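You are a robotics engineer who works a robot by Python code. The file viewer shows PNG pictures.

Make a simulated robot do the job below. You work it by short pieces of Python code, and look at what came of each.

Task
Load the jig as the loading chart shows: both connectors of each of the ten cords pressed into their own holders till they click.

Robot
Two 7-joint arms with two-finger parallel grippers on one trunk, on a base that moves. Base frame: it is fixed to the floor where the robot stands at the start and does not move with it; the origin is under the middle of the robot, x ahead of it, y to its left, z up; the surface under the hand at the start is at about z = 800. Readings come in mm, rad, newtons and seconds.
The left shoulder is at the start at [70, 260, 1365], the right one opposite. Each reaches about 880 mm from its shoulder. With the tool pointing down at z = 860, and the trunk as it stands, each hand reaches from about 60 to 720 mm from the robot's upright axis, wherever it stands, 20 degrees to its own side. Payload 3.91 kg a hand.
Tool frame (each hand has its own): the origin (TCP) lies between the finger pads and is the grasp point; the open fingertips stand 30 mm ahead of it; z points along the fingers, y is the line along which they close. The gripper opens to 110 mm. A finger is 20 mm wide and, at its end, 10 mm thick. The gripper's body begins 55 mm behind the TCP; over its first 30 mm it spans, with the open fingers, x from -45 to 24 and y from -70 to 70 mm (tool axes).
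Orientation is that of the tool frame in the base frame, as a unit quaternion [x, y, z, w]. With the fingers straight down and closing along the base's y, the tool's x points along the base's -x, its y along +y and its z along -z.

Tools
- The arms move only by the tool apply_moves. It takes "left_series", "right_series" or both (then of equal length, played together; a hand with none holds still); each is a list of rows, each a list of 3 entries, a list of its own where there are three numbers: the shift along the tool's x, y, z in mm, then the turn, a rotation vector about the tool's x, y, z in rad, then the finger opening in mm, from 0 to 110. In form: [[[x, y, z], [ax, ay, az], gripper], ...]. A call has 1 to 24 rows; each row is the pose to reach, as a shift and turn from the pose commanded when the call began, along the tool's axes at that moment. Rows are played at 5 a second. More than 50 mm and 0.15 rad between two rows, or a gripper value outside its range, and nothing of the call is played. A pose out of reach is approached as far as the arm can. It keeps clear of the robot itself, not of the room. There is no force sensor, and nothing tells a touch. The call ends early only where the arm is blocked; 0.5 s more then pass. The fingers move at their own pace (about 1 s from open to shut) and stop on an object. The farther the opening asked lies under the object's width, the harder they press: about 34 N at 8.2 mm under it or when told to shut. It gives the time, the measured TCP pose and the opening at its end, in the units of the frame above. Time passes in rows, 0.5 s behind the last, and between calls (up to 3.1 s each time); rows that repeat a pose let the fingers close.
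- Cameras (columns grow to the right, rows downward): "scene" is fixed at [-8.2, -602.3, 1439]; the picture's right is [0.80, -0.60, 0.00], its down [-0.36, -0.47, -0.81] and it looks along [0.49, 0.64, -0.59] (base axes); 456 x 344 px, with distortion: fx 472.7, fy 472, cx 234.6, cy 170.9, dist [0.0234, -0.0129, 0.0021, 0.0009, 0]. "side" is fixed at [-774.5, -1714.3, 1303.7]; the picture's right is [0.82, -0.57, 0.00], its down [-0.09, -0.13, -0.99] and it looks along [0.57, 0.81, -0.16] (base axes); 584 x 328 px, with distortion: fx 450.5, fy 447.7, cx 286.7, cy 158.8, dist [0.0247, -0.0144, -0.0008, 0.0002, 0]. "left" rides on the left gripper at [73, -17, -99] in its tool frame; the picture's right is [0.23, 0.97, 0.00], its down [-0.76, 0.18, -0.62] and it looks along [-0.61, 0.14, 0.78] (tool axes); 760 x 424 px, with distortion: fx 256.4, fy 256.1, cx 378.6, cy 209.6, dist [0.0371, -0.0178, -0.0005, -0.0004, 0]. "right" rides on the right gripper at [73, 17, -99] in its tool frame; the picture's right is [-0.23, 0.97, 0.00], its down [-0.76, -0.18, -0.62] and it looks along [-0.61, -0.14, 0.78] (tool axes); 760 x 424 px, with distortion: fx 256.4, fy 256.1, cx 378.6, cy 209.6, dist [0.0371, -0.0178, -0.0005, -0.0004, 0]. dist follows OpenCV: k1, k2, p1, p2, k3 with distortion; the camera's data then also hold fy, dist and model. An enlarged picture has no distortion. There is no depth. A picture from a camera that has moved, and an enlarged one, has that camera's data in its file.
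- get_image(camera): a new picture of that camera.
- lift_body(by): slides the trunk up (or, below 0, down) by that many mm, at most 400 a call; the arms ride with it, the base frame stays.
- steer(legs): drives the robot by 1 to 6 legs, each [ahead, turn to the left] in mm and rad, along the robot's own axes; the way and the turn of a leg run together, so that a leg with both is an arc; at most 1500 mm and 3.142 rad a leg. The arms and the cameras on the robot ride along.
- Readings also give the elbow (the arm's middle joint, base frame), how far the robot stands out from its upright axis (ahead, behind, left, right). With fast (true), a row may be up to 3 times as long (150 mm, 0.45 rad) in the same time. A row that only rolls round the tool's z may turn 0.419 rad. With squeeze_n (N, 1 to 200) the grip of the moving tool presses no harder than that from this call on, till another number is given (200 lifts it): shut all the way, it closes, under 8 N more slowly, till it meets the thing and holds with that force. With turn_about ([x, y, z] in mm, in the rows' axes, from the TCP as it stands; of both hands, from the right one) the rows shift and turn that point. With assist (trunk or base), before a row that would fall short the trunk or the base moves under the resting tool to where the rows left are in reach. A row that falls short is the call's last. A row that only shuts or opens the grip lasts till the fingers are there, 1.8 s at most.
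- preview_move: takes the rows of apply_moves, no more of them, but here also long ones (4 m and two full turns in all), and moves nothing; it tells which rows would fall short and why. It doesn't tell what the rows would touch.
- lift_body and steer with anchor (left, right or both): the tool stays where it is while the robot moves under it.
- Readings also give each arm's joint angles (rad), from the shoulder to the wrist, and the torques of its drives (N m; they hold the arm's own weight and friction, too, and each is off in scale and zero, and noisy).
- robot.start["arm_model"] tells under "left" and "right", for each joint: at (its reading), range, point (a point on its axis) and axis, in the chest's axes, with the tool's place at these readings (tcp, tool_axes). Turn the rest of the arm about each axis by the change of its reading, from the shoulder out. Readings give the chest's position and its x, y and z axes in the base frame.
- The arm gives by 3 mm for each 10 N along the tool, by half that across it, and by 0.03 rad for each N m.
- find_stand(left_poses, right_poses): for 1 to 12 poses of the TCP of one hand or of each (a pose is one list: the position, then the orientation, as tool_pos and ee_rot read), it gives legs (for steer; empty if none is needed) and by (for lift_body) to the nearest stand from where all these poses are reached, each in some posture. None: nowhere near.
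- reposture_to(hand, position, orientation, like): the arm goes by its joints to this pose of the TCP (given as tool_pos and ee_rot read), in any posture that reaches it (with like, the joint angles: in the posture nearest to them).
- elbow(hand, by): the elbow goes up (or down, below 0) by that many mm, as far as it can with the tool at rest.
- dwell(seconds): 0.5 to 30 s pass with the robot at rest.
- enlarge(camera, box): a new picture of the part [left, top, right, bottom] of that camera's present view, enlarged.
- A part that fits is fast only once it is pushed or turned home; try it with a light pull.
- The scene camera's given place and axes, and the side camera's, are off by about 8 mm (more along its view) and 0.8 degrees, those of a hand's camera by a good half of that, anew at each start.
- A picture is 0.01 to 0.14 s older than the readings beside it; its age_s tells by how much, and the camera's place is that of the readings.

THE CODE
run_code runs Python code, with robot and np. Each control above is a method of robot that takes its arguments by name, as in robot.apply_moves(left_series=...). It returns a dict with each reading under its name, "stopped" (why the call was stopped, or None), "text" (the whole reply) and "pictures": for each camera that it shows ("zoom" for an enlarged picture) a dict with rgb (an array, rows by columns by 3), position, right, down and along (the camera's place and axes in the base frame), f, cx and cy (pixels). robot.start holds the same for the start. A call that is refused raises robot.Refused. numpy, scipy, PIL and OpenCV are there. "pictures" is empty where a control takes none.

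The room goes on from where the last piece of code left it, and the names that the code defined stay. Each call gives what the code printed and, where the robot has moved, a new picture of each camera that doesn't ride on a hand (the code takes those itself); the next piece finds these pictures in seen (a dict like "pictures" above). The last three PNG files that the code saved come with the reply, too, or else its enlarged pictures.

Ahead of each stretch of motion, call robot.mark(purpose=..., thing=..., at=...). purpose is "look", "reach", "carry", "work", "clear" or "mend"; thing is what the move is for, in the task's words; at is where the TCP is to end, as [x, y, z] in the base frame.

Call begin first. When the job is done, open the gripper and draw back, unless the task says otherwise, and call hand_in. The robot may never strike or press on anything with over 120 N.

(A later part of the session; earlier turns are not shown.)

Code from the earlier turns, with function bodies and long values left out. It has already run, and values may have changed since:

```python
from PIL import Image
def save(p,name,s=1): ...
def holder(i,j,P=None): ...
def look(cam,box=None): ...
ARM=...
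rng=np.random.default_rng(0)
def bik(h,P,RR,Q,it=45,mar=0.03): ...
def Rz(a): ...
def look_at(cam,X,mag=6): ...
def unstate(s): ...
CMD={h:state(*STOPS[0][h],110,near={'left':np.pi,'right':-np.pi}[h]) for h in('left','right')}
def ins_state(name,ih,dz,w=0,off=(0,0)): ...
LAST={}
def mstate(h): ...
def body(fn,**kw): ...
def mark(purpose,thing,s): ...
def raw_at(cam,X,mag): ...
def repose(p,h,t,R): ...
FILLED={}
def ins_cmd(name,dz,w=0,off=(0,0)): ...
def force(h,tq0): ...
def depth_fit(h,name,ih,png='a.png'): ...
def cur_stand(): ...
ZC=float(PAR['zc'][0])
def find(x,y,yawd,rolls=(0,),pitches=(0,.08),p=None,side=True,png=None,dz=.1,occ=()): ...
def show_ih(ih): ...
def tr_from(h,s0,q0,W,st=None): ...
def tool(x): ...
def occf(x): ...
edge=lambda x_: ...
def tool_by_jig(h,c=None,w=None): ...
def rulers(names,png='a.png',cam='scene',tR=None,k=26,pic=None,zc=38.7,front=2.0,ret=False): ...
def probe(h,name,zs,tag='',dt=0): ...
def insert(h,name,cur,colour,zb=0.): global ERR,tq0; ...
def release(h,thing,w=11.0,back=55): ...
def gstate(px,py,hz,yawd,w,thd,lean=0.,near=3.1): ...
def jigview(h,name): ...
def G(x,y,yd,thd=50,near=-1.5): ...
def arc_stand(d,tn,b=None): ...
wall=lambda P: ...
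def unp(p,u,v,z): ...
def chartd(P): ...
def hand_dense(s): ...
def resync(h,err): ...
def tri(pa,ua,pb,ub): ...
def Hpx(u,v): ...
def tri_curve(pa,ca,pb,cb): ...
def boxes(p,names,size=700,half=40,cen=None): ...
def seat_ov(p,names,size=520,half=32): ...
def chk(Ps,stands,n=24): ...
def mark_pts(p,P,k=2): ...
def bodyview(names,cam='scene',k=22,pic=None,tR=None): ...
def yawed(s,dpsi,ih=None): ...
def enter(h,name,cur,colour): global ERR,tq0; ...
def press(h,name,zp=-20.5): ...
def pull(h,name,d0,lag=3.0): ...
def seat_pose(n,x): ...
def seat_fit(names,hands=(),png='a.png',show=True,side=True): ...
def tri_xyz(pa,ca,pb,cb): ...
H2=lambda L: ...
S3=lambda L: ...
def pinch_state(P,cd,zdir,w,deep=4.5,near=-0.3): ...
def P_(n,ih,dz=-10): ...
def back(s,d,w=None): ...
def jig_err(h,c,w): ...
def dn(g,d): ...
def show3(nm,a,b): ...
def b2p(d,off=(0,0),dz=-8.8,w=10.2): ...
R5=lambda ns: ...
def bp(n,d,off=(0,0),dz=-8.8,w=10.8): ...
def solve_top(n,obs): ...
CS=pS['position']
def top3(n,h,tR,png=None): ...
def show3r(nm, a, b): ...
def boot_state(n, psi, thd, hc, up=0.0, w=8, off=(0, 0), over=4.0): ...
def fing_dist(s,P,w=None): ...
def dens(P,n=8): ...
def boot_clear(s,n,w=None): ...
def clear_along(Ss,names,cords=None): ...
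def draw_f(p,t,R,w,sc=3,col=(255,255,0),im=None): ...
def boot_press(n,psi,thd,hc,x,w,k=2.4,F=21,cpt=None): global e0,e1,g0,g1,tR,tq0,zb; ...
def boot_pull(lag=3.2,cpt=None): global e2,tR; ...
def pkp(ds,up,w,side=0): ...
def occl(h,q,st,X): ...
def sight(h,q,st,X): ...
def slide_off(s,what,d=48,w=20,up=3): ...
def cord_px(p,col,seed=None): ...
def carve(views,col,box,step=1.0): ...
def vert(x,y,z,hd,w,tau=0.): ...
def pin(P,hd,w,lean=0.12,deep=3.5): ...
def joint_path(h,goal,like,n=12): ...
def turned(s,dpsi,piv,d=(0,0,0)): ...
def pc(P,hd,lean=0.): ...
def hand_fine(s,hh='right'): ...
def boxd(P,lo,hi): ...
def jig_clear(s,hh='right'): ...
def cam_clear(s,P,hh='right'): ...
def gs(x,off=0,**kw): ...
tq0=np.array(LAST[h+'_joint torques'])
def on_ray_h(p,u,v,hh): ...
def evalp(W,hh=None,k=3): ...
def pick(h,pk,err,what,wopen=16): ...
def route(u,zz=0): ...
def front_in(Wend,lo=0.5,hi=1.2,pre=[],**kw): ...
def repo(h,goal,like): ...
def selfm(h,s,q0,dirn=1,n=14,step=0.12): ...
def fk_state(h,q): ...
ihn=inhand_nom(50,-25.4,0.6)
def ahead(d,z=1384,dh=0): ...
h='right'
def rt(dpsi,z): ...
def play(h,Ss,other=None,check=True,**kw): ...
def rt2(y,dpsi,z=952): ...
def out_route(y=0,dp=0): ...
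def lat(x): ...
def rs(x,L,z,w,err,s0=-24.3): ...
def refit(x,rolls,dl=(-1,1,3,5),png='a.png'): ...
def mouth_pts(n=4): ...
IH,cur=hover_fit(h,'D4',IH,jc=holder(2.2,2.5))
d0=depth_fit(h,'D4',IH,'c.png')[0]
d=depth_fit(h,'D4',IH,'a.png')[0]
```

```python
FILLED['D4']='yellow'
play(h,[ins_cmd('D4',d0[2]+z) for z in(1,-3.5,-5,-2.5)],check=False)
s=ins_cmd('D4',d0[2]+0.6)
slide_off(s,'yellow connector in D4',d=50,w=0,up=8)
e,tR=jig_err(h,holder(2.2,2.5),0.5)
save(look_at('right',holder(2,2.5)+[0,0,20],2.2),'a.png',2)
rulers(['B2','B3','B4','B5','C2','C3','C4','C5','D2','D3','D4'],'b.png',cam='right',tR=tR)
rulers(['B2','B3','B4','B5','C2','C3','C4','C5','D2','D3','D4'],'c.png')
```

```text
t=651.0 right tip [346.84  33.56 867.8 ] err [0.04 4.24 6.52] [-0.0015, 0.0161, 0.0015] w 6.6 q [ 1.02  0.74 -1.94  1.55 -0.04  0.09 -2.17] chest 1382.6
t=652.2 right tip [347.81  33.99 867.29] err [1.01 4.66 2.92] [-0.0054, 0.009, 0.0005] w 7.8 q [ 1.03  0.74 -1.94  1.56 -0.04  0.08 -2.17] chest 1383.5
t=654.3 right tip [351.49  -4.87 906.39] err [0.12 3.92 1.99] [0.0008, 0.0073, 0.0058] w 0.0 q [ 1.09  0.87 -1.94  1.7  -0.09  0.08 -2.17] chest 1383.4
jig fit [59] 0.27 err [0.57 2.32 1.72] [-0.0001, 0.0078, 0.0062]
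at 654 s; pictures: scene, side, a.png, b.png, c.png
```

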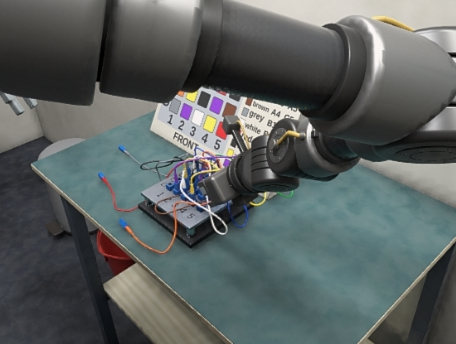

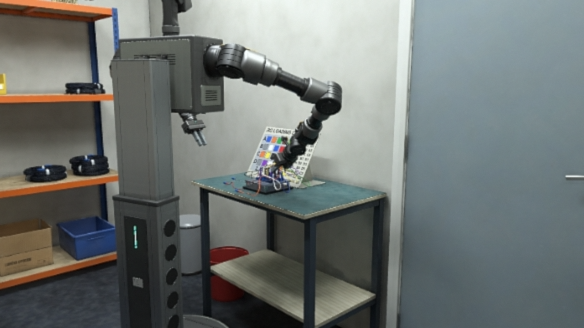

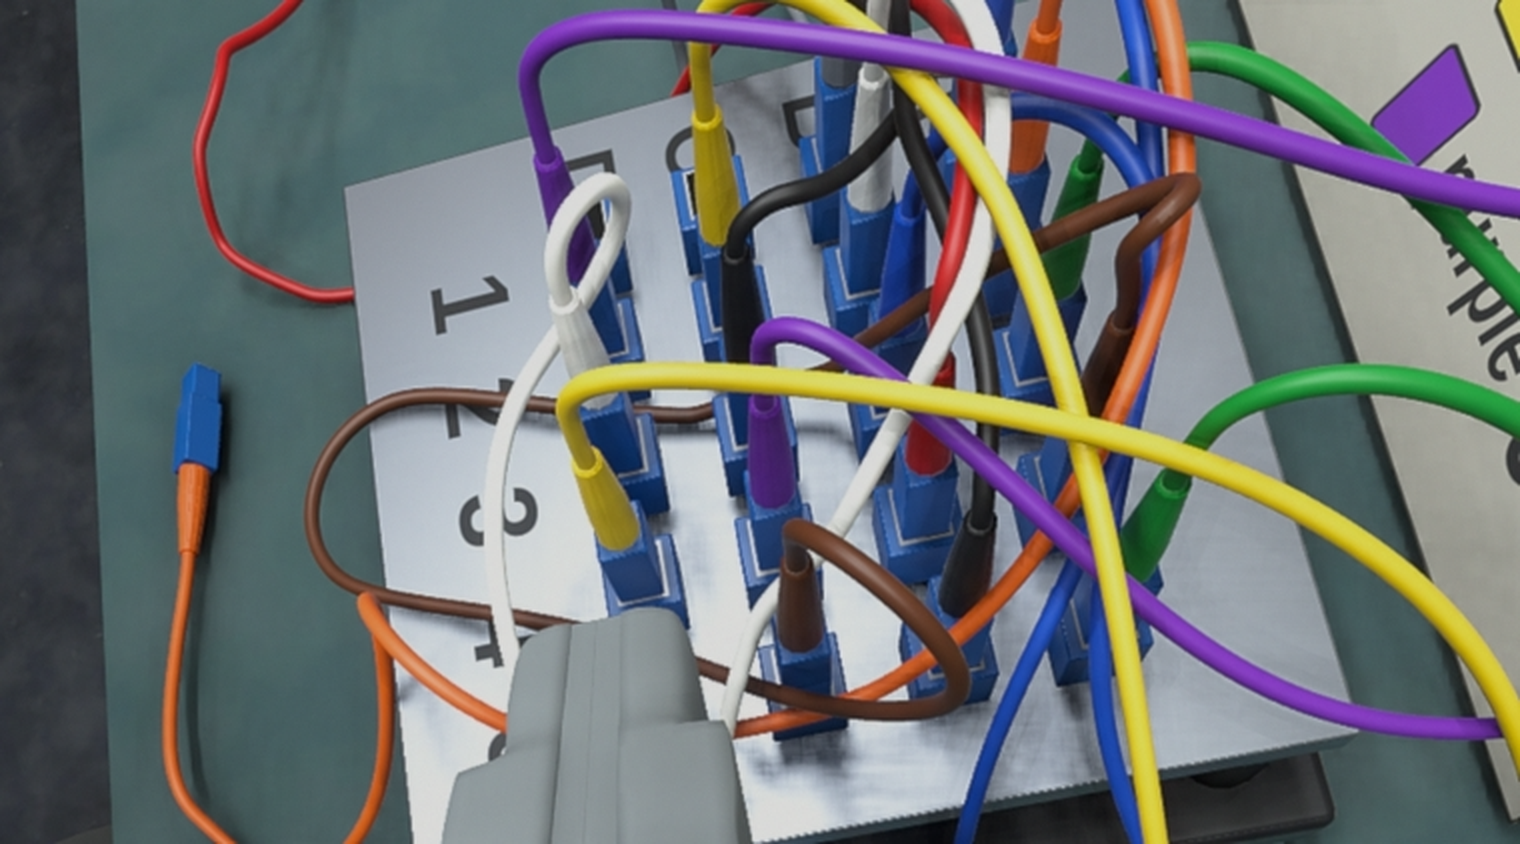

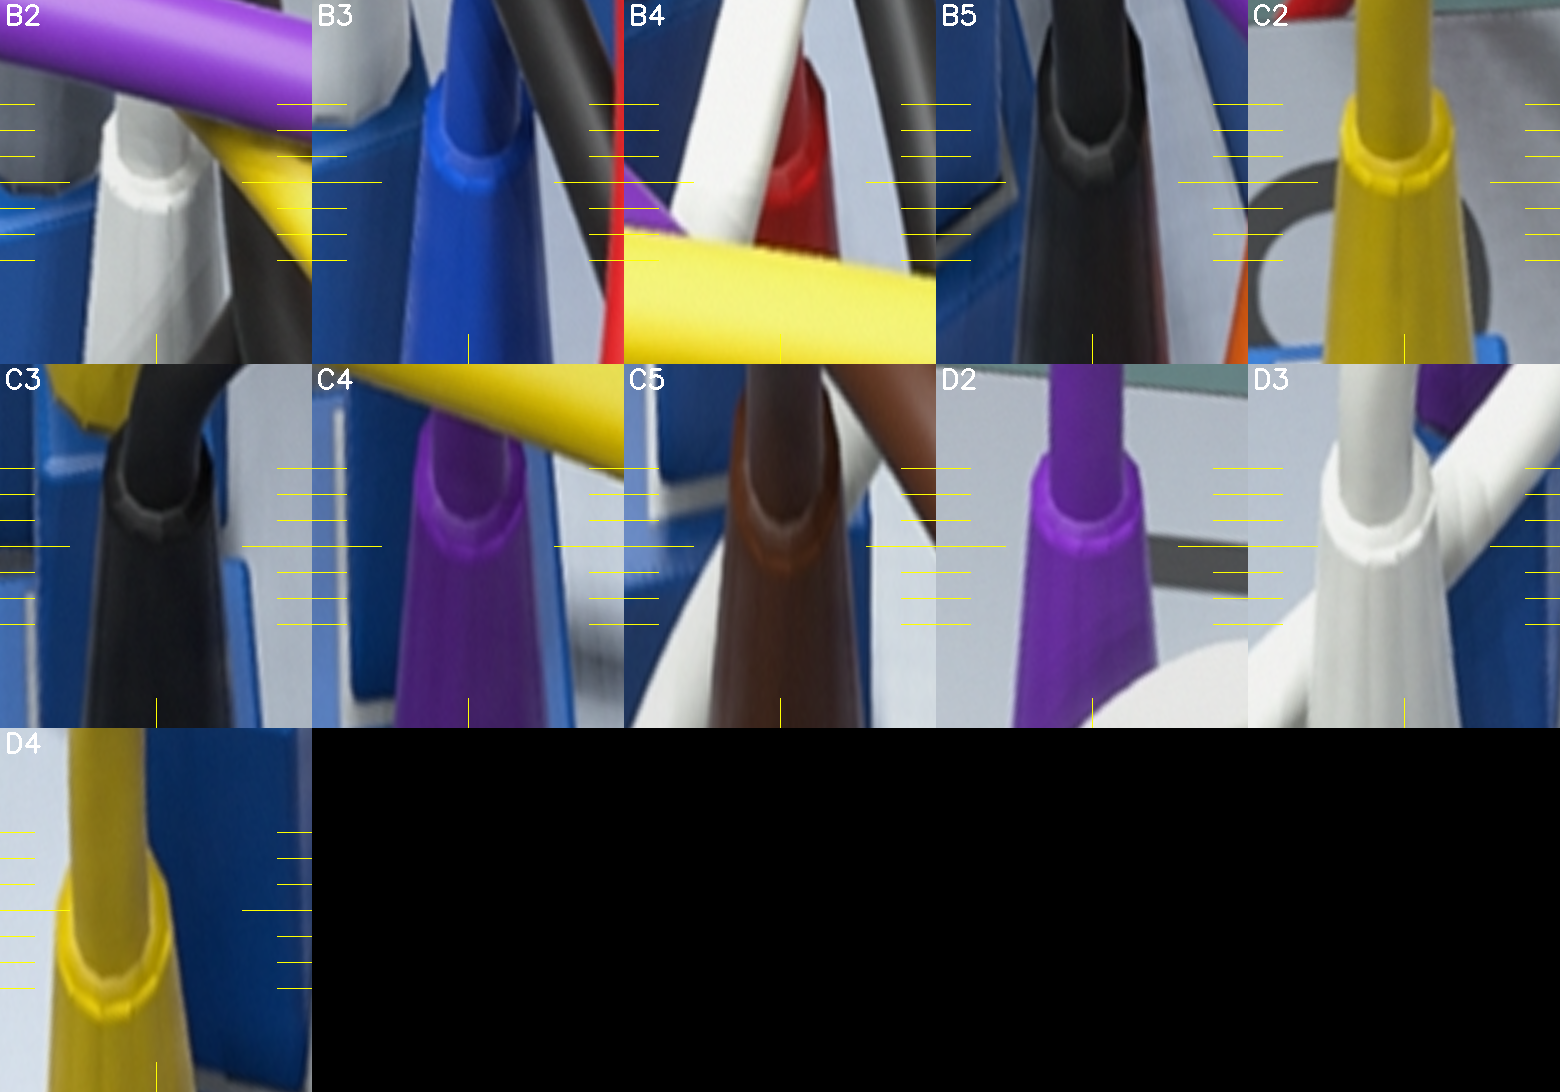

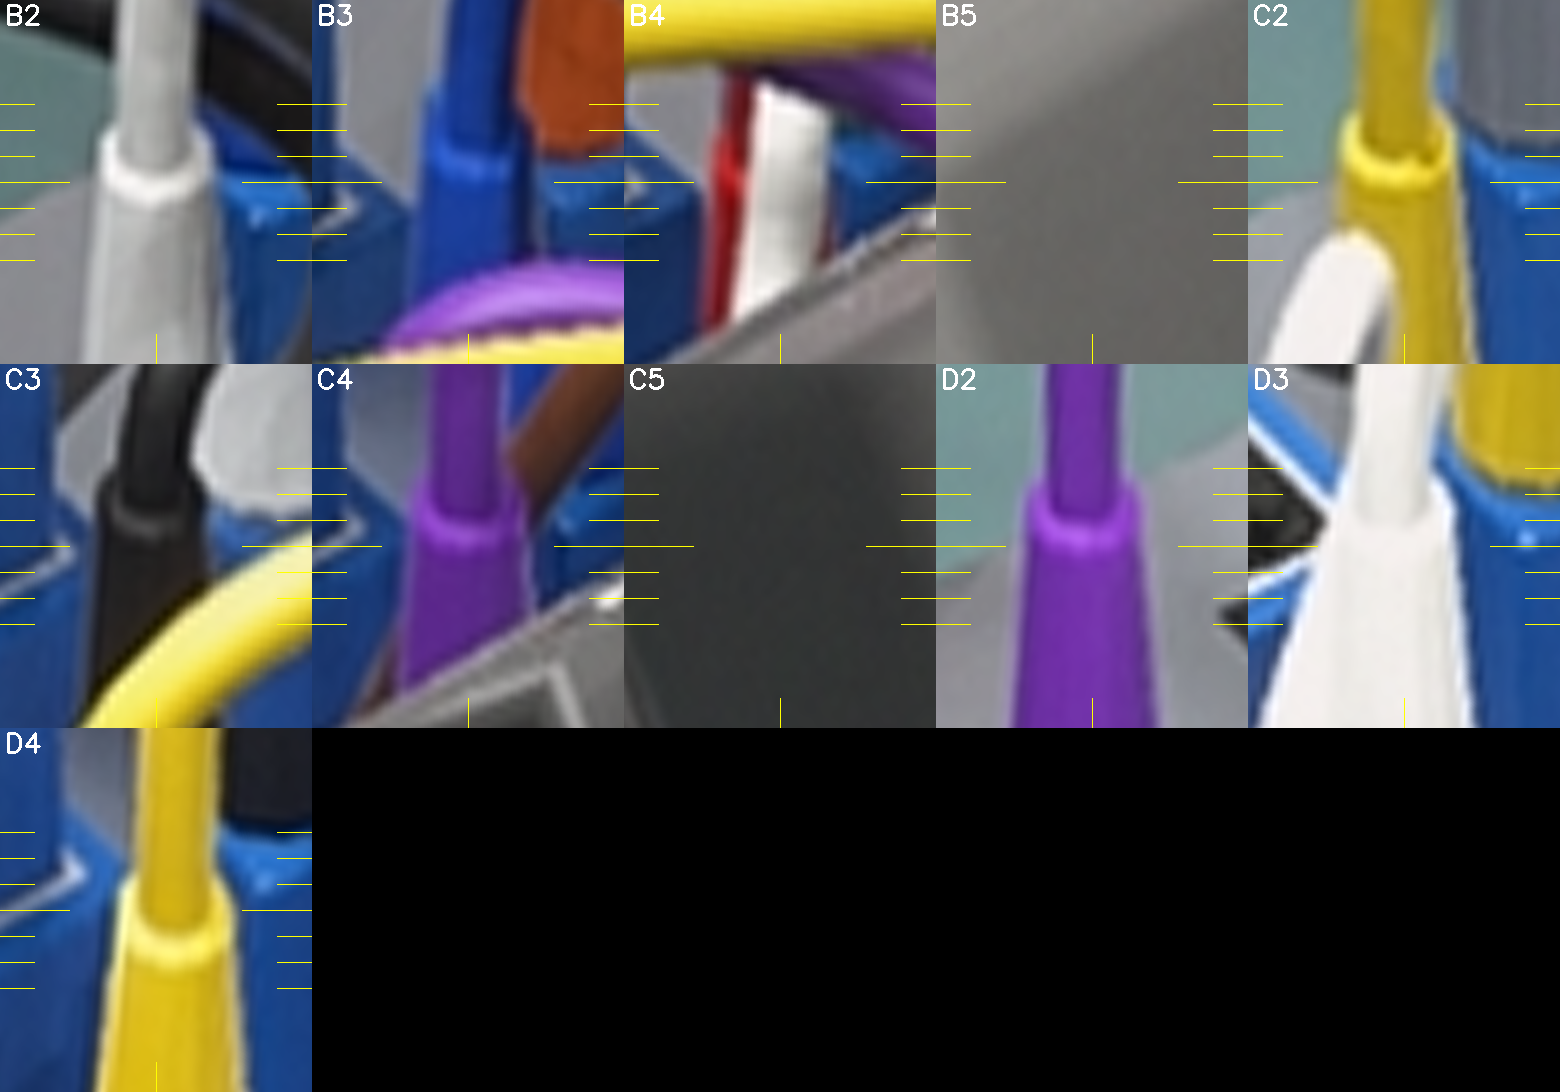

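```python
CH=repose(raw_at(h,holder(2,2),3),h,*tR)['position'];print(CH,CS)
H_={'B2':(160,208),'B3':(166,190),'B4':(161,198),'C2':(148,193),'C3':(158,171),'C4':(158,191),'D2':(150,184),'D3':(130,199),'D4':(113,289)}
S_={'B2':(155,185),'B3':(166,163),'B4':(150,180),'C2':(150,172),'C3':(150,163),'C4':(156,173),'D2':(148,173),'D3':(144,172),'D4':(173,222)}
for n in H_: solve_top(n,[(CS,(S_[n][0]-156)/26,(178-S_[n][1])/26),(CH,(H_[n][0]-156)/26,(188-H_[n][1])/26)])
Image.fromarray(bodyview(['D2','D3','D4','C3','C4'])).save('a.png')
Image.fromarray(bodyview(['D2','D3','D4','C3','C4'],cam='right',tR=tR)).save('b.png')
```

```text
[ 375.51  -59.22 1036.88] [  -6.57 -598.51 1441.41]
B2 ahead 0.10 left 0.01 up -0.53 res [ 0.11 -0.21 -0.06  0.27]
B3 ahead 0.17 left -0.57 up 0.69 res [ 0.1  -0.13 -0.07  0.19]
B4 ahead 0.10 left 0.17 up -0.37 res [ 0.19 -0.15 -0.16  0.29]
C2 ahead -0.35 left -0.25 up 0.32 res [ 0.09 -0.19 -0.03  0.25]
C3 ahead 0.09 left 0.44 up 0.23 res [ 0.04 -0.06 -0.02  0.09]
C4 ahead 0.03 left -0.08 up 0.15 res [ 0.07 -0.07 -0.04  0.15]
D2 ahead -0.25 left 0.12 up 0.13 res [ 0.04 -0.09 -0.    0.12]
D3 ahead -0.93 left -0.81 up 0.82 res [ 0.17 -0.29 -0.03  0.45]
D4 ahead -1.23 left -3.00 up 0.47 res [ 0.16 -0.19 -0.04  0.38]
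at 654 s; pictures: a.png, b.png
```

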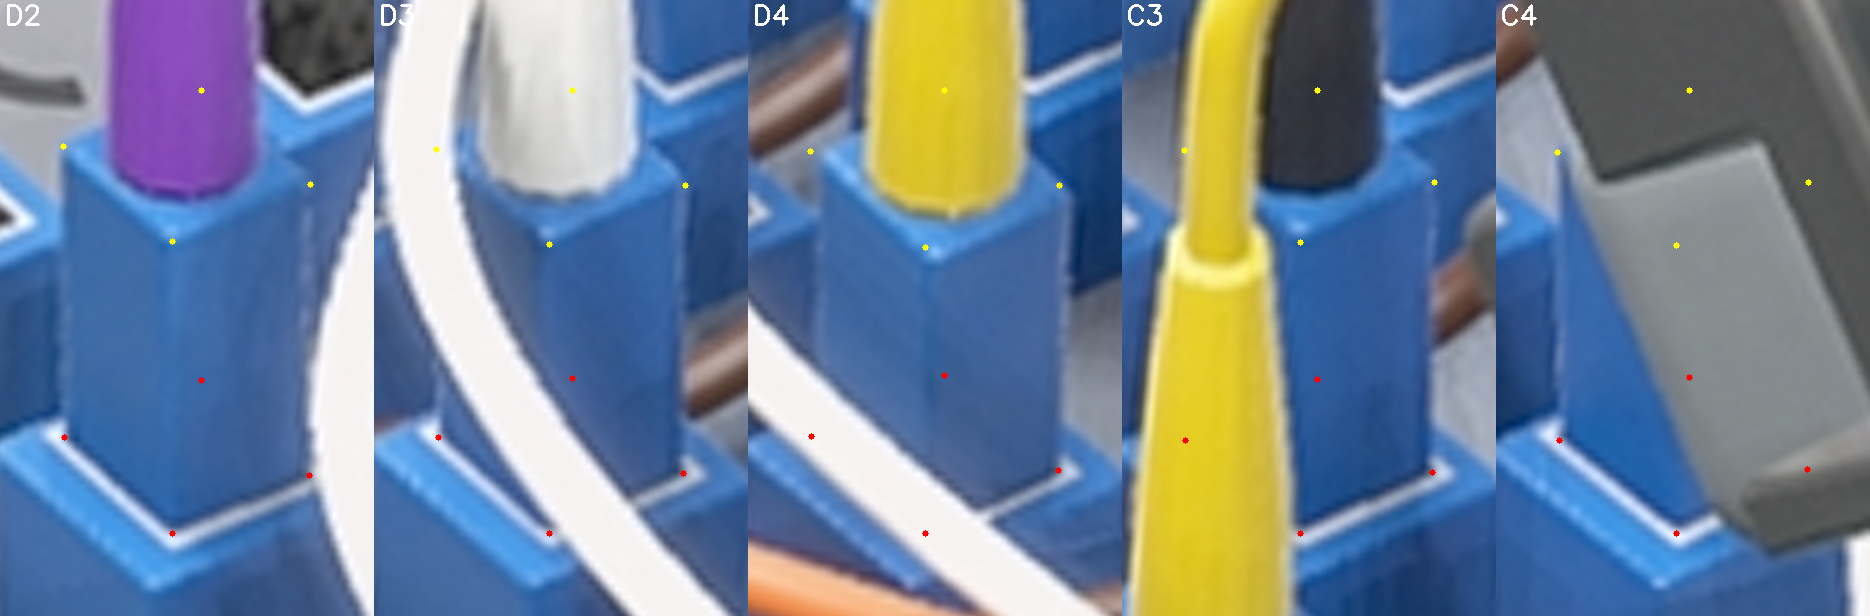

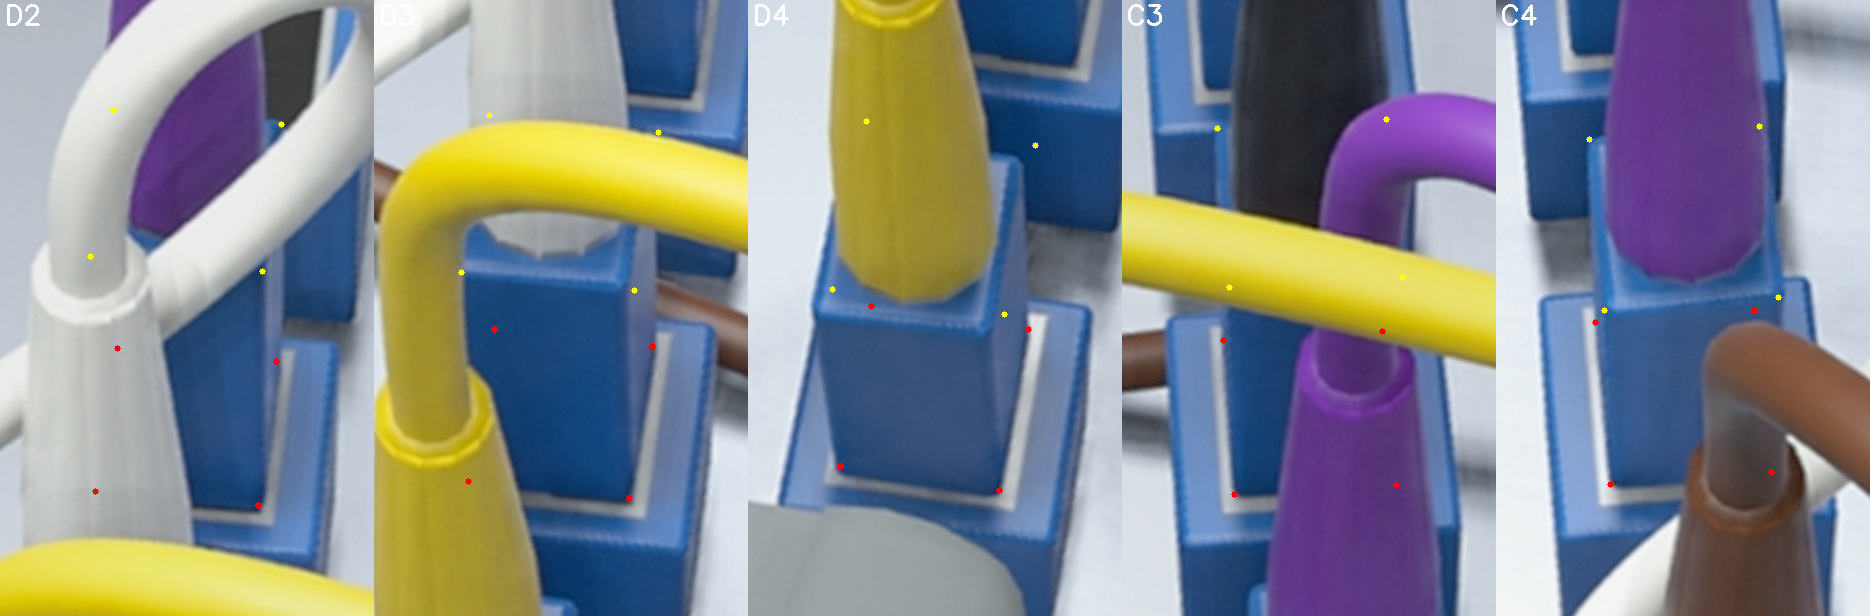

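```python
pS=look('scene');save(look_at('scene',[290,250,820],2.5),'c.png',2.5)
xo,_=find(231,127,100,rolls=(0,1.57,0.5,-0.5),png='a.png')
xg,_=find(356,390,88,rolls=(0,1.57,0.5,-0.5))
A_=unp(pS,300/3,521/3,ZC);B_=unp(pS,312/3,538/3,ZC);print(A_,np.degrees(np.arctan2(*(A_-B_)[[1,0]])))
xr,_=find(A_[0],A_[1],np.degrees(np.arctan2(*(A_-B_)[[1,0]])),rolls=(0,1.57,0.6,-0.6),png='b.png')
```

```text
conn [229.47 126.29] yaw 89.6 dz -0.0 pitch 0.2 roll -37.8 [135, 118] 0.42
conn [351.31 386.15] yaw 91.8 dz -0.1 pitch 0.1 roll -0.6 [122, 135] 0.24
[263.54 307.93 803.51] 85.78846958208325
conn [263.8  310.51] yaw 85.4 dz -0.4 pitch 4.8 roll -0.0 [133, 128] 0.32
at 654 s; pictures: c.png, a.png, b.png
```

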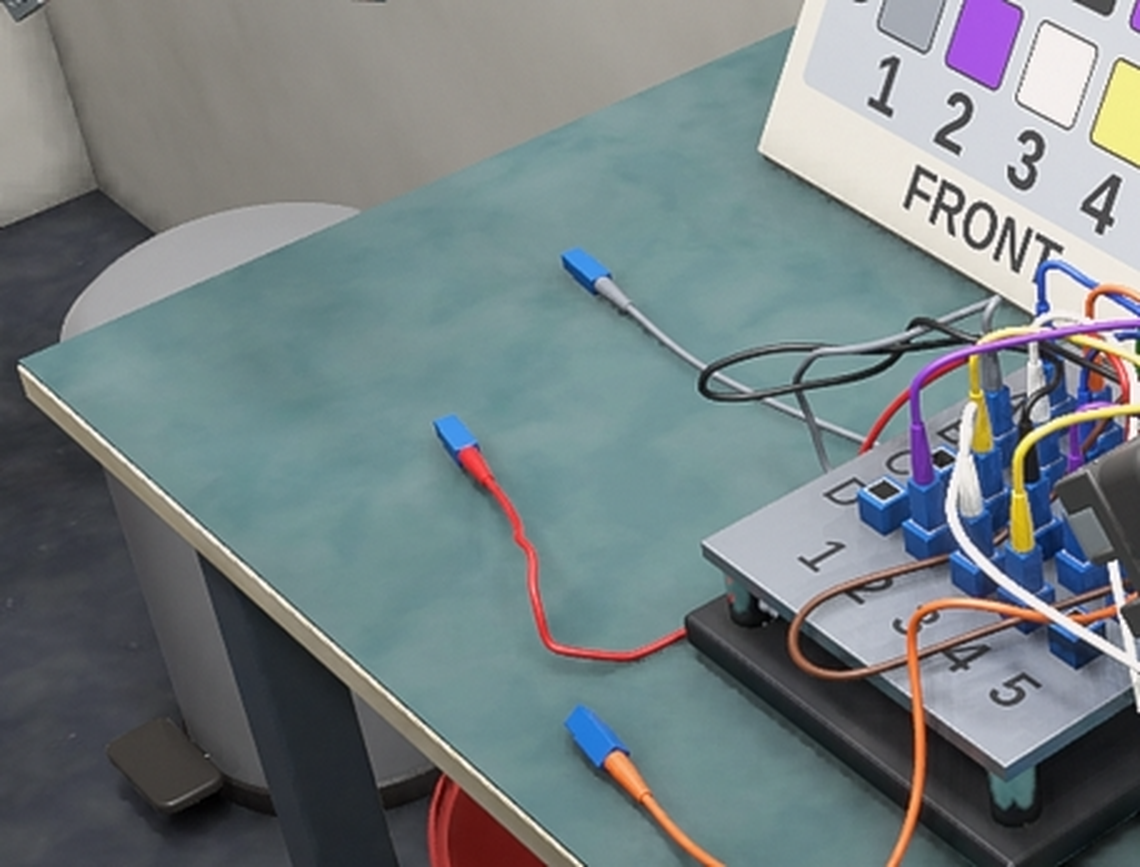

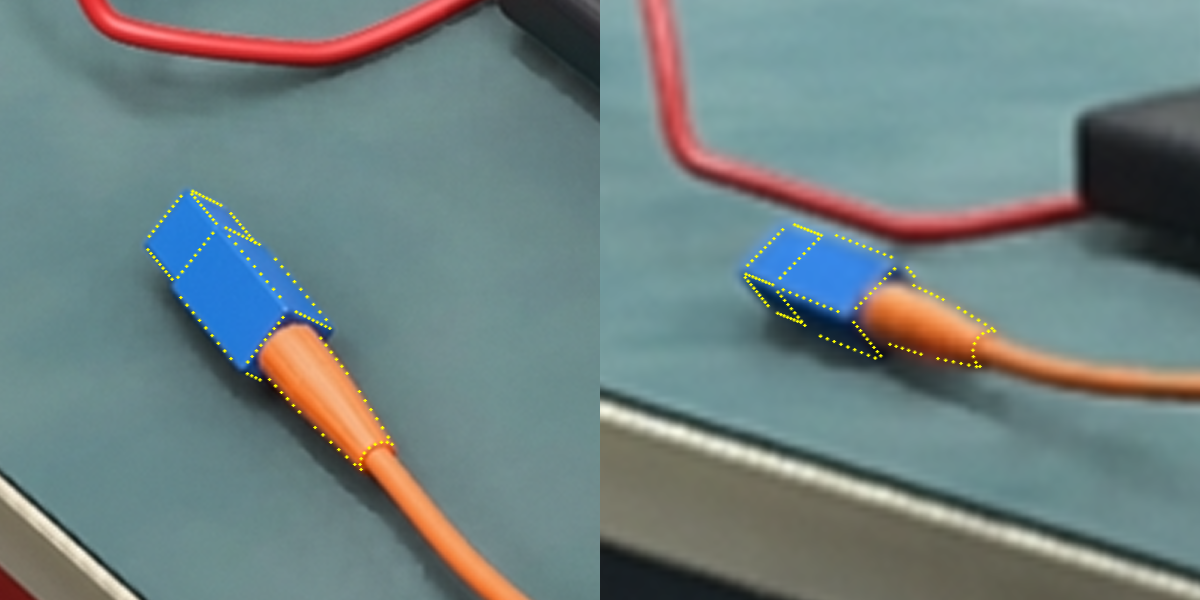

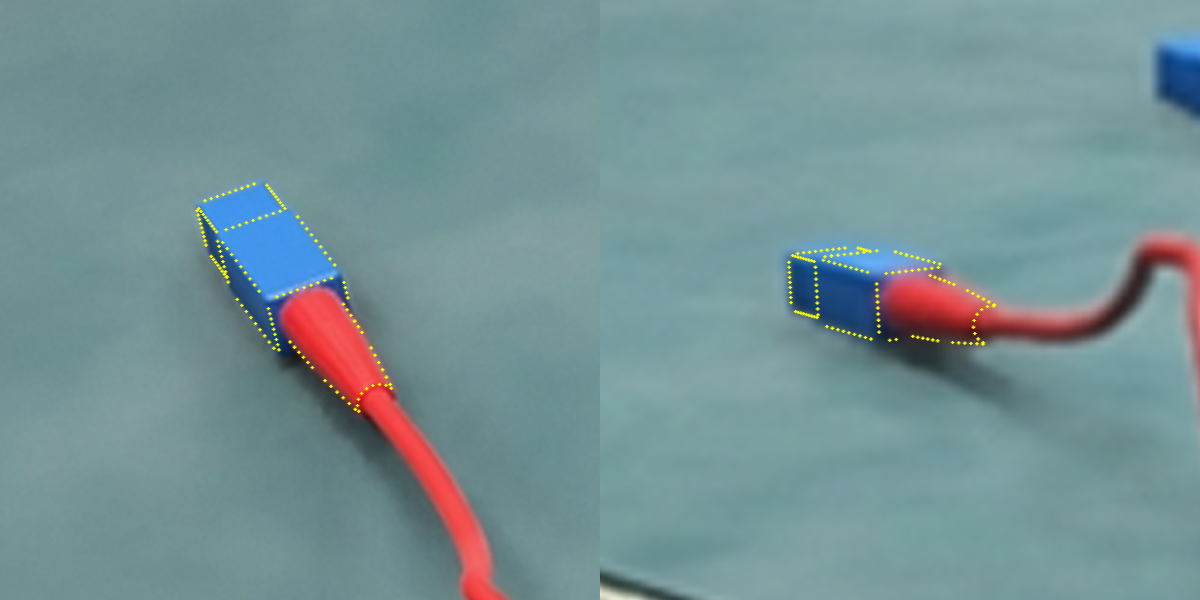

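```python
h='left'
PL={'or':G(229,126,90),'gr':G(351,386,92),'rd':G(264,310,85),'C1':ins_state('C1',ihn,0),'C1hi':ins_state('C1',ihn,70),'D1':ins_state('D1',ihn,0),'D5':ins_state('D5',ihn,0),'D5hi':ins_state('D5',ihn,70)}
ST=[*cur_stand()[:3],1384]
chk(PL,[ahead(0),ahead(150,1330),ahead(80,1384,-0.3),ahead(0,1384,-0.4)],n=24)
print(LAST['left_joint angles'],np.round(ARM['left']['rng'],2).T)
```

```text
[-170.6   -75.7     0.48 1384.  ] or  0.02 gr -1.00 rd  0.33 C1  0.38 C1hi  0.42 D1  0.42 D5  0.19 D5hi  0.21
[[ 0.55 -0.28 -1.32  0.89 -0.14 -1.78  2.42]
 [ 1.04 -0.37 -2.57  0.14 -1.15  0.02 -2.66]
 [ 0.63  0.03 -1.2   1.04 -0.07 -1.6   2.09]
 [ 0.65  0.08 -1.53  1.39  0.32 -1.01 -2.16]
 [ 0.98  0.12 -1.71  1.6  -0.21 -1.19 -1.44]
 [ 0.8   0.12 -1.79  1.48  0.26 -1.1  -1.85]
 [ 0.72 -0.11 -1.78  1.29  0.36 -1.14 -1.96]
 [ 0.93 -0.09 -1.75  1.52 -0.2  -1.32 -1.41]]
[ -37.69   -6.17    0.48 1330.  ] or -1.00 gr  0.12 rd -0.06 C1  0.32 C1hi  0.31 D1  0.32 D5  0.11 D5hi  0.07
[[ 1.16 -0.4  -2.25  1.51 -1.47 -0.34 -1.53]
 [ 0.62  0.14 -1.3   1.36  0.36 -1.89  1.83]
 [ 1.28 -0.36 -2.47  1.54 -1.47 -0.33 -1.58]
 [ 0.99  0.02 -2.02  1.88 -0.26 -1.56 -1.07]
 [ 0.99  0.06 -1.94  2.05  0.13 -1.69 -1.55]
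 [ 0.92  0.02 -1.94  1.92 -0.58 -1.63 -0.85]
 [ 0.83 -0.19 -1.93  1.72 -0.43 -1.66 -1.02]
 [ 0.97 -0.23 -2.07  1.89  0.38 -1.81 -1.65]]
[ -99.71  -38.62    0.18 1384.  ] or -1.00 gr  0.13 rd  0.08 C1  0.46 C1hi  0.40 D1  0.45 D5  0.30 D5hi  0.28
[[ 0.41  0.04 -1.41  1.38  0.26 -2.01  2.38]
 [ 1.14  0.11 -2.18  0.96 -1.34 -0.45 -2.18]
 [ 1.18 -0.03 -2.43  1.42 -1.39 -0.43 -1.66]
 [ 1.06  0.16 -2.08  1.77 -0.79 -1.47 -0.31]
 [ 1.08  0.31 -2.1   2.01  0.23 -1.6  -1.33]
 [ 1.02  0.2  -2.09  1.84 -0.6  -1.55 -0.49]
 [ 0.87 -0.   -1.86  1.61 -0.87 -1.58 -0.44]
 [ 0.9   0.11 -1.85  1.87 -0.1  -1.72 -1.23]]
[-170.6   -75.7     0.08 1384.  ] or  0.01 gr  0.26 rd  0.16 C1  0.53 C1hi  0.58 D1  0.40 D5  0.50 D5hi  0.40
[[ 1.11 -0.29 -2.38  1.04 -1.46 -0.17 -1.66]
 [ 1.15  0.14 -2.3   0.69 -1.18 -0.24 -2.36]
 [ 1.2   0.14 -2.37  1.29 -1.31 -0.43 -1.88]
 [ 0.96  0.44 -2.04  1.73  0.4  -1.31 -1.51]
 [ 1.02  0.49 -1.73  1.92 -0.59 -1.43 -0.81]
 [ 0.54  0.42 -1.62  1.73  1.07 -1.17 -2.51]
 [ 0.8   0.2  -1.95  1.58  0.87 -1.4  -2.02]
 [ 0.82  0.23 -1.43  1.79 -0.97 -1.61 -0.71]]
[1.021, 0.822, -1.161, 1.806, -1.223, 0.073, -2.393] [[-1.15 -0.4  -2.57  0.03 -1.47 -2.01 -3.  ]
 [ 2.97  2.57  2.57  2.51  1.47  2.01  3.  ]]
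at 654 s; pictures: none, as the robot has not moved
```

```python
def table2(h,poses,stands,n=16,j6max=9):
    P=[];RR=[]
    for s in stands:
        B=Rz(s[2])
        for st_ in poses: p,R=unstate(st_);P.append(B.T@(p-[s[0],s[1],s[3]]));RR.append(B.T@R)
    P=np.repeat(P,n,0);RR=np.repeat(RR,n,0)
    Q=np.array([1.2,.3,-2,1.5,-.9,-.4,0])+rng.normal(size=(len(P),7))*[.4,.3,.4,.4,.5,.6,1.2]
    Q,e,pts=bik(h,P,RR,Q,mar=0.0);r=ARM[h]['rng'].copy();r[1,0]=-0.3;m=np.minimum(Q-r[:,0],r[:,1]-Q).min(1);m[e>2e-3]=-1;m[Q[:,2]>-1.0]=-1;m=np.minimum(m,j6max-abs(Q[:,5]))
    m=m.reshape(len(stands),len(poses),n);Q=Q.reshape(len(stands),len(poses),n,7);k=m.argmax(2)
    return m.max(2),np.take_along_axis(Q,k[...,None,None],2)[:,:,0]
stands=[[x_,y_,hd,z] for x_ in(-280,-170,-70) for y_ in(-75,60,200) for hd in(0.15,0.48,0.8) for z in(1400,)]
for hh in('right','left'):
    m,Q=table2(hh,list(PL.values()),stands,n=12,j6max=1.6)
    print(hh,list(PL))
    for i in np.argsort(-m.min(1))[:7]: print(stands[i],np.round(m[i],2),'j6',np.round(Q[i,:,5],2))
```

```text
right ['or', 'gr', 'rd', 'C1', 'C1hi', 'D1', 'D5', 'D5hi']
[-170, 200, 0.15, 1400] [0.87 0.28 0.63 0.07 0.21 0.4  0.26 0.42] j6 [-0.16  0.12 -0.37 -1.35 -1.39 -1.04 -1.1  -1.12]
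[-280, 60, 0.8, 1400] [0.77 0.76 1.02 0.28 0.1  0.18 0.   0.12] j6 [-0.17  0.17 -0.29 -1.32 -1.5  -1.42 -1.35 -1.48]
[-280, 200, 0.48, 1400] [0.96 0.62 0.95 0.53 0.36 0.   0.66 0.49] j6 [ 0.03  0.3  -0.16 -1.07 -1.24 -1.28 -0.94 -1.02]
[-280, 200, 0.8, 1400] [0.85 1.05 0.9  0.04 0.   0.   0.29 0.3 ] j6 [ 0.07  0.1  -0.23 -1.24 -1.22 -1.22 -0.95 -0.94]
[-170, 200, 0.48, 1400] [ 0.69  0.77  0.84  0.03 -0.04  0.14  0.4   0.01] j6 [-0.18 -0.12 -0.45 -1.57 -1.64 -0.89 -0.83 -0.95]
[-70, 200, 0.15, 1400] [ 0.66  0.43  0.68  0.01 -0.14 -0.12  0.21 -0.17] j6 [-0.36 -0.28 -0.56 -0.93 -1.74 -1.72 -0.8  -1.77]
[-170, 60, 0.48, 1400] [ 0.75  0.36  0.64  0.02 -0.19 -0.04  0.   -0.09] j6 [-0.41  0.03 -0.46 -1.58 -1.79 -1.64 -1.6  -1.69]
left ['or', 'gr', 'rd', 'C1', 'C1hi', 'D1', 'D5', 'D5hi']
[-170, -75, 0.15, 1400] [-0.07  0.04  0.17  0.41  0.36  0.28  0.28  0.13] j6 [-0.23 -1.23 -0.45 -1.19 -1.24 -1.32 -1.3  -1.47]
[-70, -75, 0.15, 1400] [-0.06  0.19  0.1   0.08 -0.04  0.01 -0.03 -0.19] j6 [-0.21 -0.5  -0.53 -1.52 -1.64 -1.59 -1.63 -1.79]
[-170, 60, 0.15, 1400] [-0.2   0.03  0.    0.27  0.14  0.2   0.11  0.05] j6 [-1.8  -1.44 -0.19 -1.33 -1.35 -1.4  -1.38 -1.55]
[-70, -75, 0.48, 1400] [-0.34  0.11  0.11  0.19  0.26  0.15  0.23  0.06] j6 [-1.94 -1.34 -0.55 -1.28 -1.34 -1.34 -1.34 -1.54]
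[-280, 60, 0.48, 1400] [-1. -1. -1. -1. -1. -1. -1. -1.] j6 [-1.48 -0.   -1.41 -0.8  -0.93 -0.85 -1.06 -1.18]
[-280, 60, 0.8, 1400] [-1. -1. -1. -1. -1. -1. -1. -1.] j6 [-1.47 -0.13 -1.5  -0.78 -0.66 -0.93 -0.69 -1.15]
[-280, -75, 0.15, 1400] [ 0.04 -1.    0.    0.56  0.53  0.56  0.36  0.29] j6 [-1.48 -1.1  -0.6  -0.98 -1.01 -1.04 -1.07 -1.07]
at 654 s; pictures: none, as the robot has not moved
```

```python
stands=[[x_,y_,hd,z] for x_ in(-330,-270,-210) for y_ in(100,160,220) for hd in(0.3,0.48,0.66) for z in(1410,)]
m,Q=table2('right',list(PL.values()),stands,n=28,j6max=1.6)
for i in np.argsort(-m.min(1))[:10]: print(stands[i],np.round(m[i],2),'j6',np.round(Q[i,:,5],2))
i=np.argmax(m.min(1));print(np.round(Q[i],2))
pS=look('scene');pD=look('side');save(pD,'a.png',2.5)
for u in((130,410),(0,458),(150,700)): print(unp(pS,u[0]/3,u[1]/3,0))
```

```text
[-330, 220, 0.66, 1410] [1.07 0.71 1.15 0.63 0.53 0.63 0.79 0.59] j6 [ 0.21  0.41 -0.03 -0.97 -1.07 -0.97 -0.81 -0.91]
[-330, 160, 0.66, 1410] [1.05 0.49 1.03 0.55 0.39 0.47 0.7  0.56] j6 [ 0.09  0.51 -0.09 -1.05 -1.21 -1.13 -0.9  -1.03]
[-270, 220, 0.66, 1410] [0.9  0.96 0.97 0.6  0.38 0.53 0.44 0.45] j6 [ 0.09  0.14 -0.21 -1.   -1.17 -0.95 -0.92 -0.93]
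[-270, 160, 0.48, 1410] [0.97 0.48 0.85 0.48 0.33 0.44 0.67 0.47] j6 [-0.06  0.4  -0.17 -1.12 -1.27 -1.16 -0.93 -1.13]
[-210, 220, 0.3, 1410] [0.92 0.49 0.81 0.45 0.33 0.41 0.68 0.45] j6 [-0.06  0.18 -0.24 -1.15 -1.27 -1.17 -0.9  -1.06]
[-270, 220, 0.3, 1410] [1.04 0.22 0.76 0.58 0.49 0.57 0.77 0.58] j6 [ 0.1   0.66 -0.07 -1.02 -1.11 -1.03 -0.83 -1.  ]
[-210, 160, 0.3, 1410] [0.93 0.28 0.67 0.32 0.26 0.22 0.6  0.37] j6 [-0.17  0.3  -0.27 -1.28 -1.34 -1.37 -1.   -1.19]
[-270, 160, 0.66, 1410] [0.87 0.81 1.04 0.4  0.22 0.18 0.51 0.43] j6 [-0.03  0.17 -0.25 -1.2  -1.31 -1.33 -0.98 -1.06]
[-270, 100, 0.66, 1410] [0.88 0.63 0.93 0.28 0.17 0.23 0.45 0.13] j6 [-0.13  0.25 -0.25 -1.32 -1.43 -1.35 -1.1  -1.21]
[-270, 220, 0.48, 1410] [0.98 0.67 0.99 0.59 0.12 0.55 0.73 0.51] j6 [ 0.05  0.28 -0.15 -1.01 -1.26 -1.05 -0.86 -1.01]
[[ 0.14  1.12 -1.01  1.44 -0.3   0.21  0.61]
 [ 0.94  0.55 -1.78  0.74 -0.27  0.41  1.  ]
 [ 0.63  0.86 -1.42  1.36 -0.27 -0.03  0.9 ]
 [ 0.4   1.06 -1.42  1.7   0.5  -0.97 -1.6 ]
 [ 0.23  1.16 -1.08  1.92  0.37 -1.07 -1.68]
 [ 0.2   1.03 -1.22  1.75  0.62 -0.97 -1.8 ]
 [ 0.35  1.22 -1.57  1.7   0.62 -0.81 -1.51]
 [ 0.76  1.37 -1.97  1.93  0.62 -0.91 -1.47]]
[ 494.06 2014.61    0.  ]
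[ 241.99 1997.64    0.  ]
[ 237.68 1161.68    0.  ]
at 654 s; pictures: a.png
```

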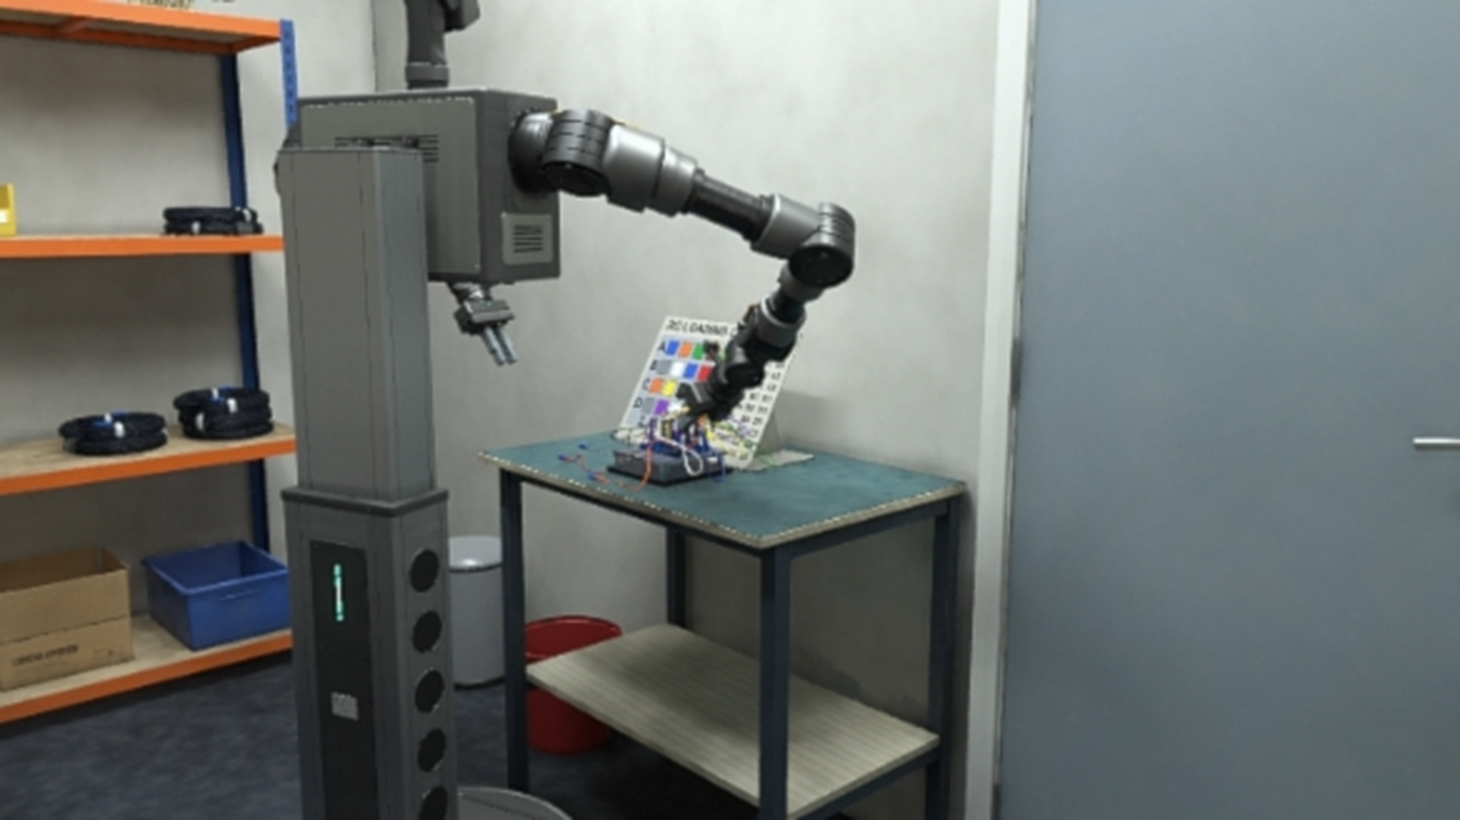

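```python
h='right'
W=[np.array(b,float) for b in [[352,-45,945,1.65,0.8,0,0],[340,-130,990,1.0,0.35,0,20],[327,-215,1000,-0.3,0.0,0,20],[325,-225,1000,-1.0,-0.15,0,20]]]
Ss=evalp(W,k=0)
mark('clear','yellow connector in D4',W[-1])
play(h,Ss,squeeze_n=200)
rulers(['A1','A2','A3','A4','A5','B1','B2','B3','B4','B5','C2','C3','C4','C5','D2','D3','D4'],'a.png')
b=cur_stand();T_=np.array([-285,190.]);d=T_-b[:2];ang=np.arctan2(d[1],d[0]);print(b,ang,np.linalg.norm(d))
```

```text
24 ok q3 max -1.95 j5 min -1.20 j6 min -0.61 j2 min 0.86 end [ 1.62  1.13 -2.04  2.19 -1.09 -0.13  0.91]
dq [0.06 0.07 0.02 0.12 0.14 0.16 0.25] chart 169 jig [[159, 144, 166], [233, 192, 273]]
t=659.5 right tip [ 326.36 -223.97 1000.6 ] err [1.36 1.03 0.6 ] [-0.0007, -0.0046, -0.0044] w 20.0 q [ 1.62  1.13 -2.04  2.18 -1.08 -0.12  0.9 ] chest 1384.9
[-170.2   -75.9     0.48] 1.978362994491102 289.6236350852603
at 659 s; pictures: scene, side, a.png
```

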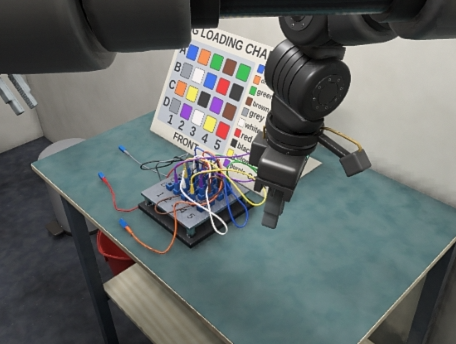

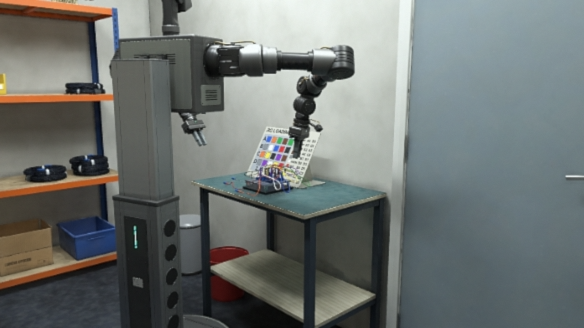

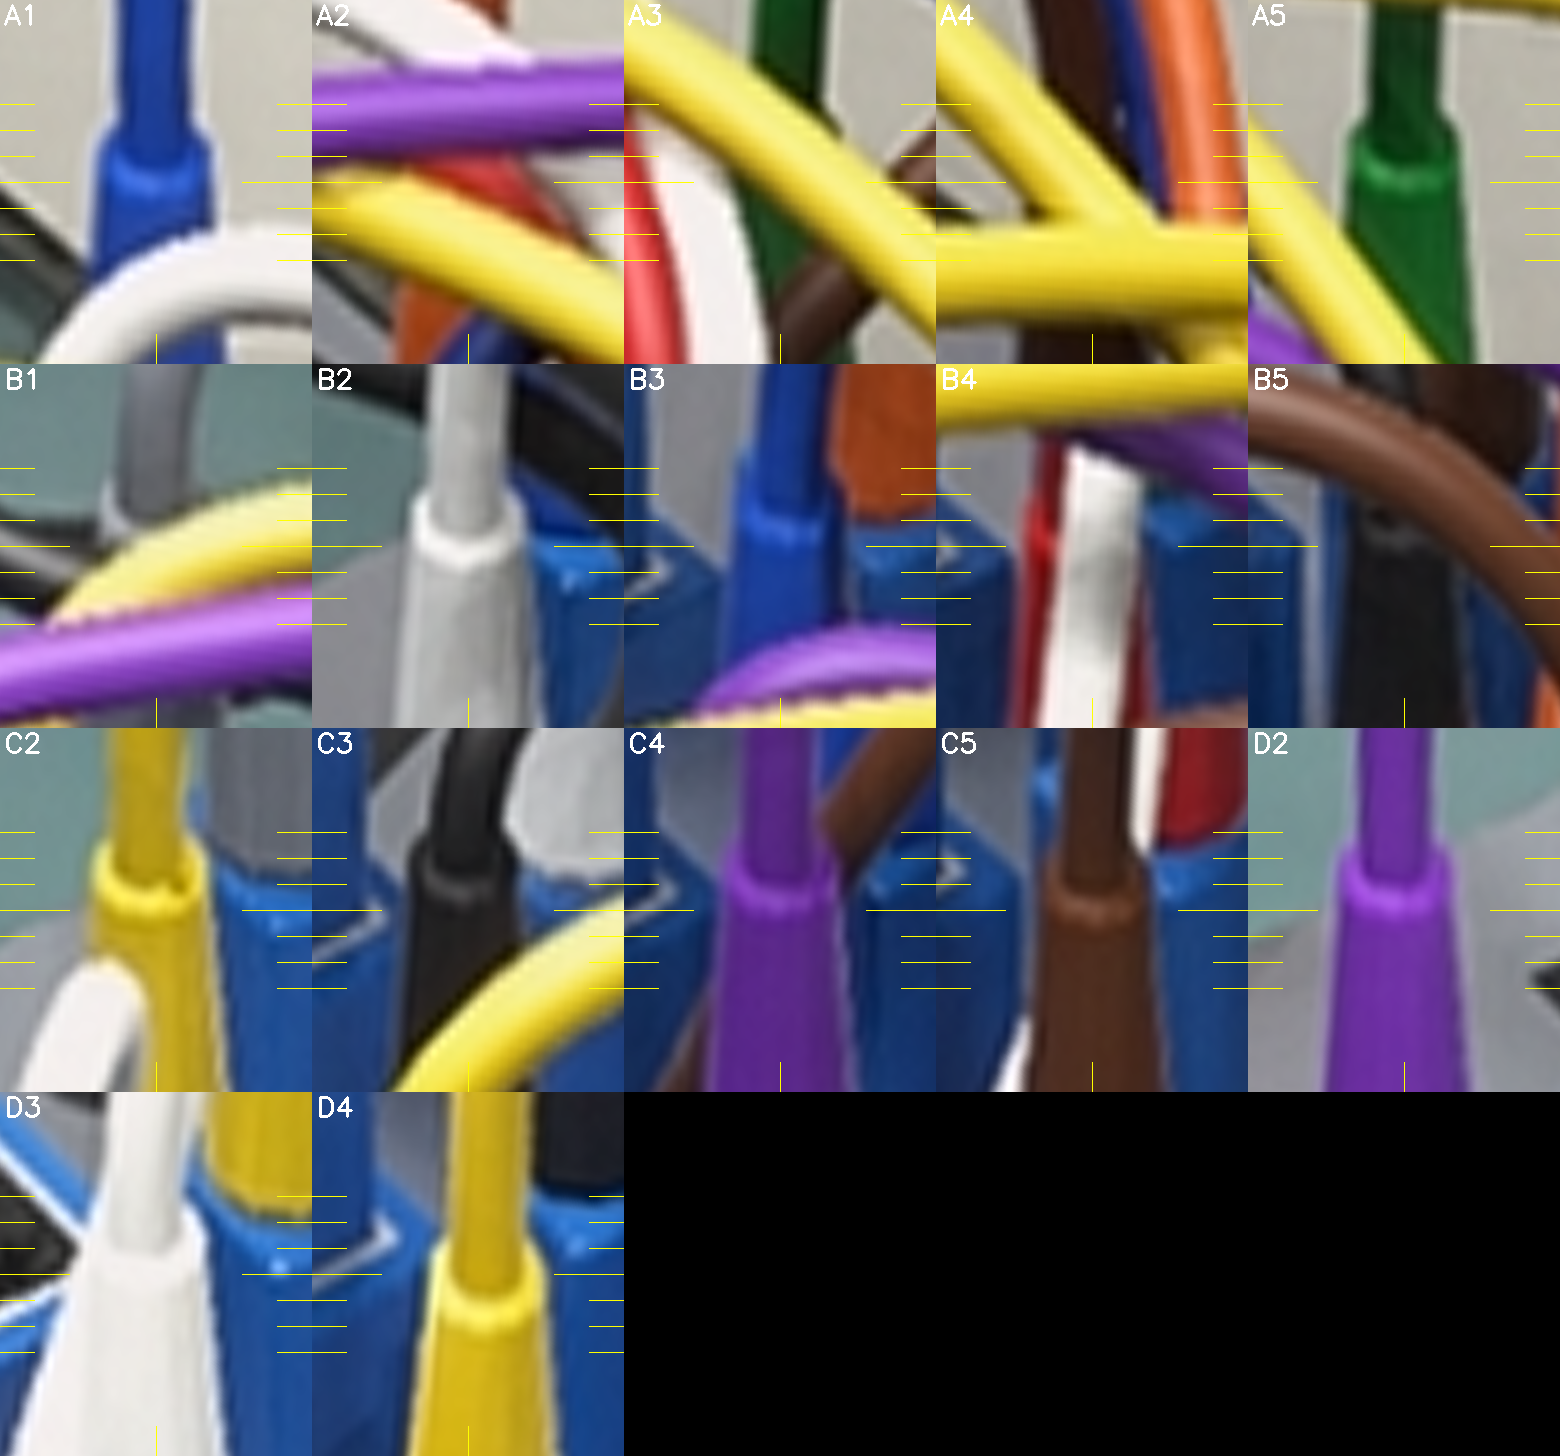

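```python
mark('reach','orange connector',np.array([230,95,850,-1.57,-0.7,0,20.]))
body(robot.lift_body,by=22)
body(robot.steer,legs=[[0,float(ang-b[2])],[float(np.linalg.norm(d)),0],[0,float(0.58-ang)]])
print(np.round(CMD['right'],2),np.round(mstate('right'),2));print(np.round(CMD['left'],2))
```

```text
base [-173.3, -75.2, 0.482] chest [-169.5, -74.7, 1404.3] None
base [-284.3, 189.5, 0.563] chest [-286.3, 187.7, 1404.3] None
[ 219.75   78.68 1021.79   -0.92   -0.15    0.     20.  ] [ 221.02   79.81 1022.4    -0.92   -0.16   -0.     20.  ]
[   7.85  602.05 1027.11   -1.12    0.6     0.     20.  ]
at 670 s; pictures: scene, side
```

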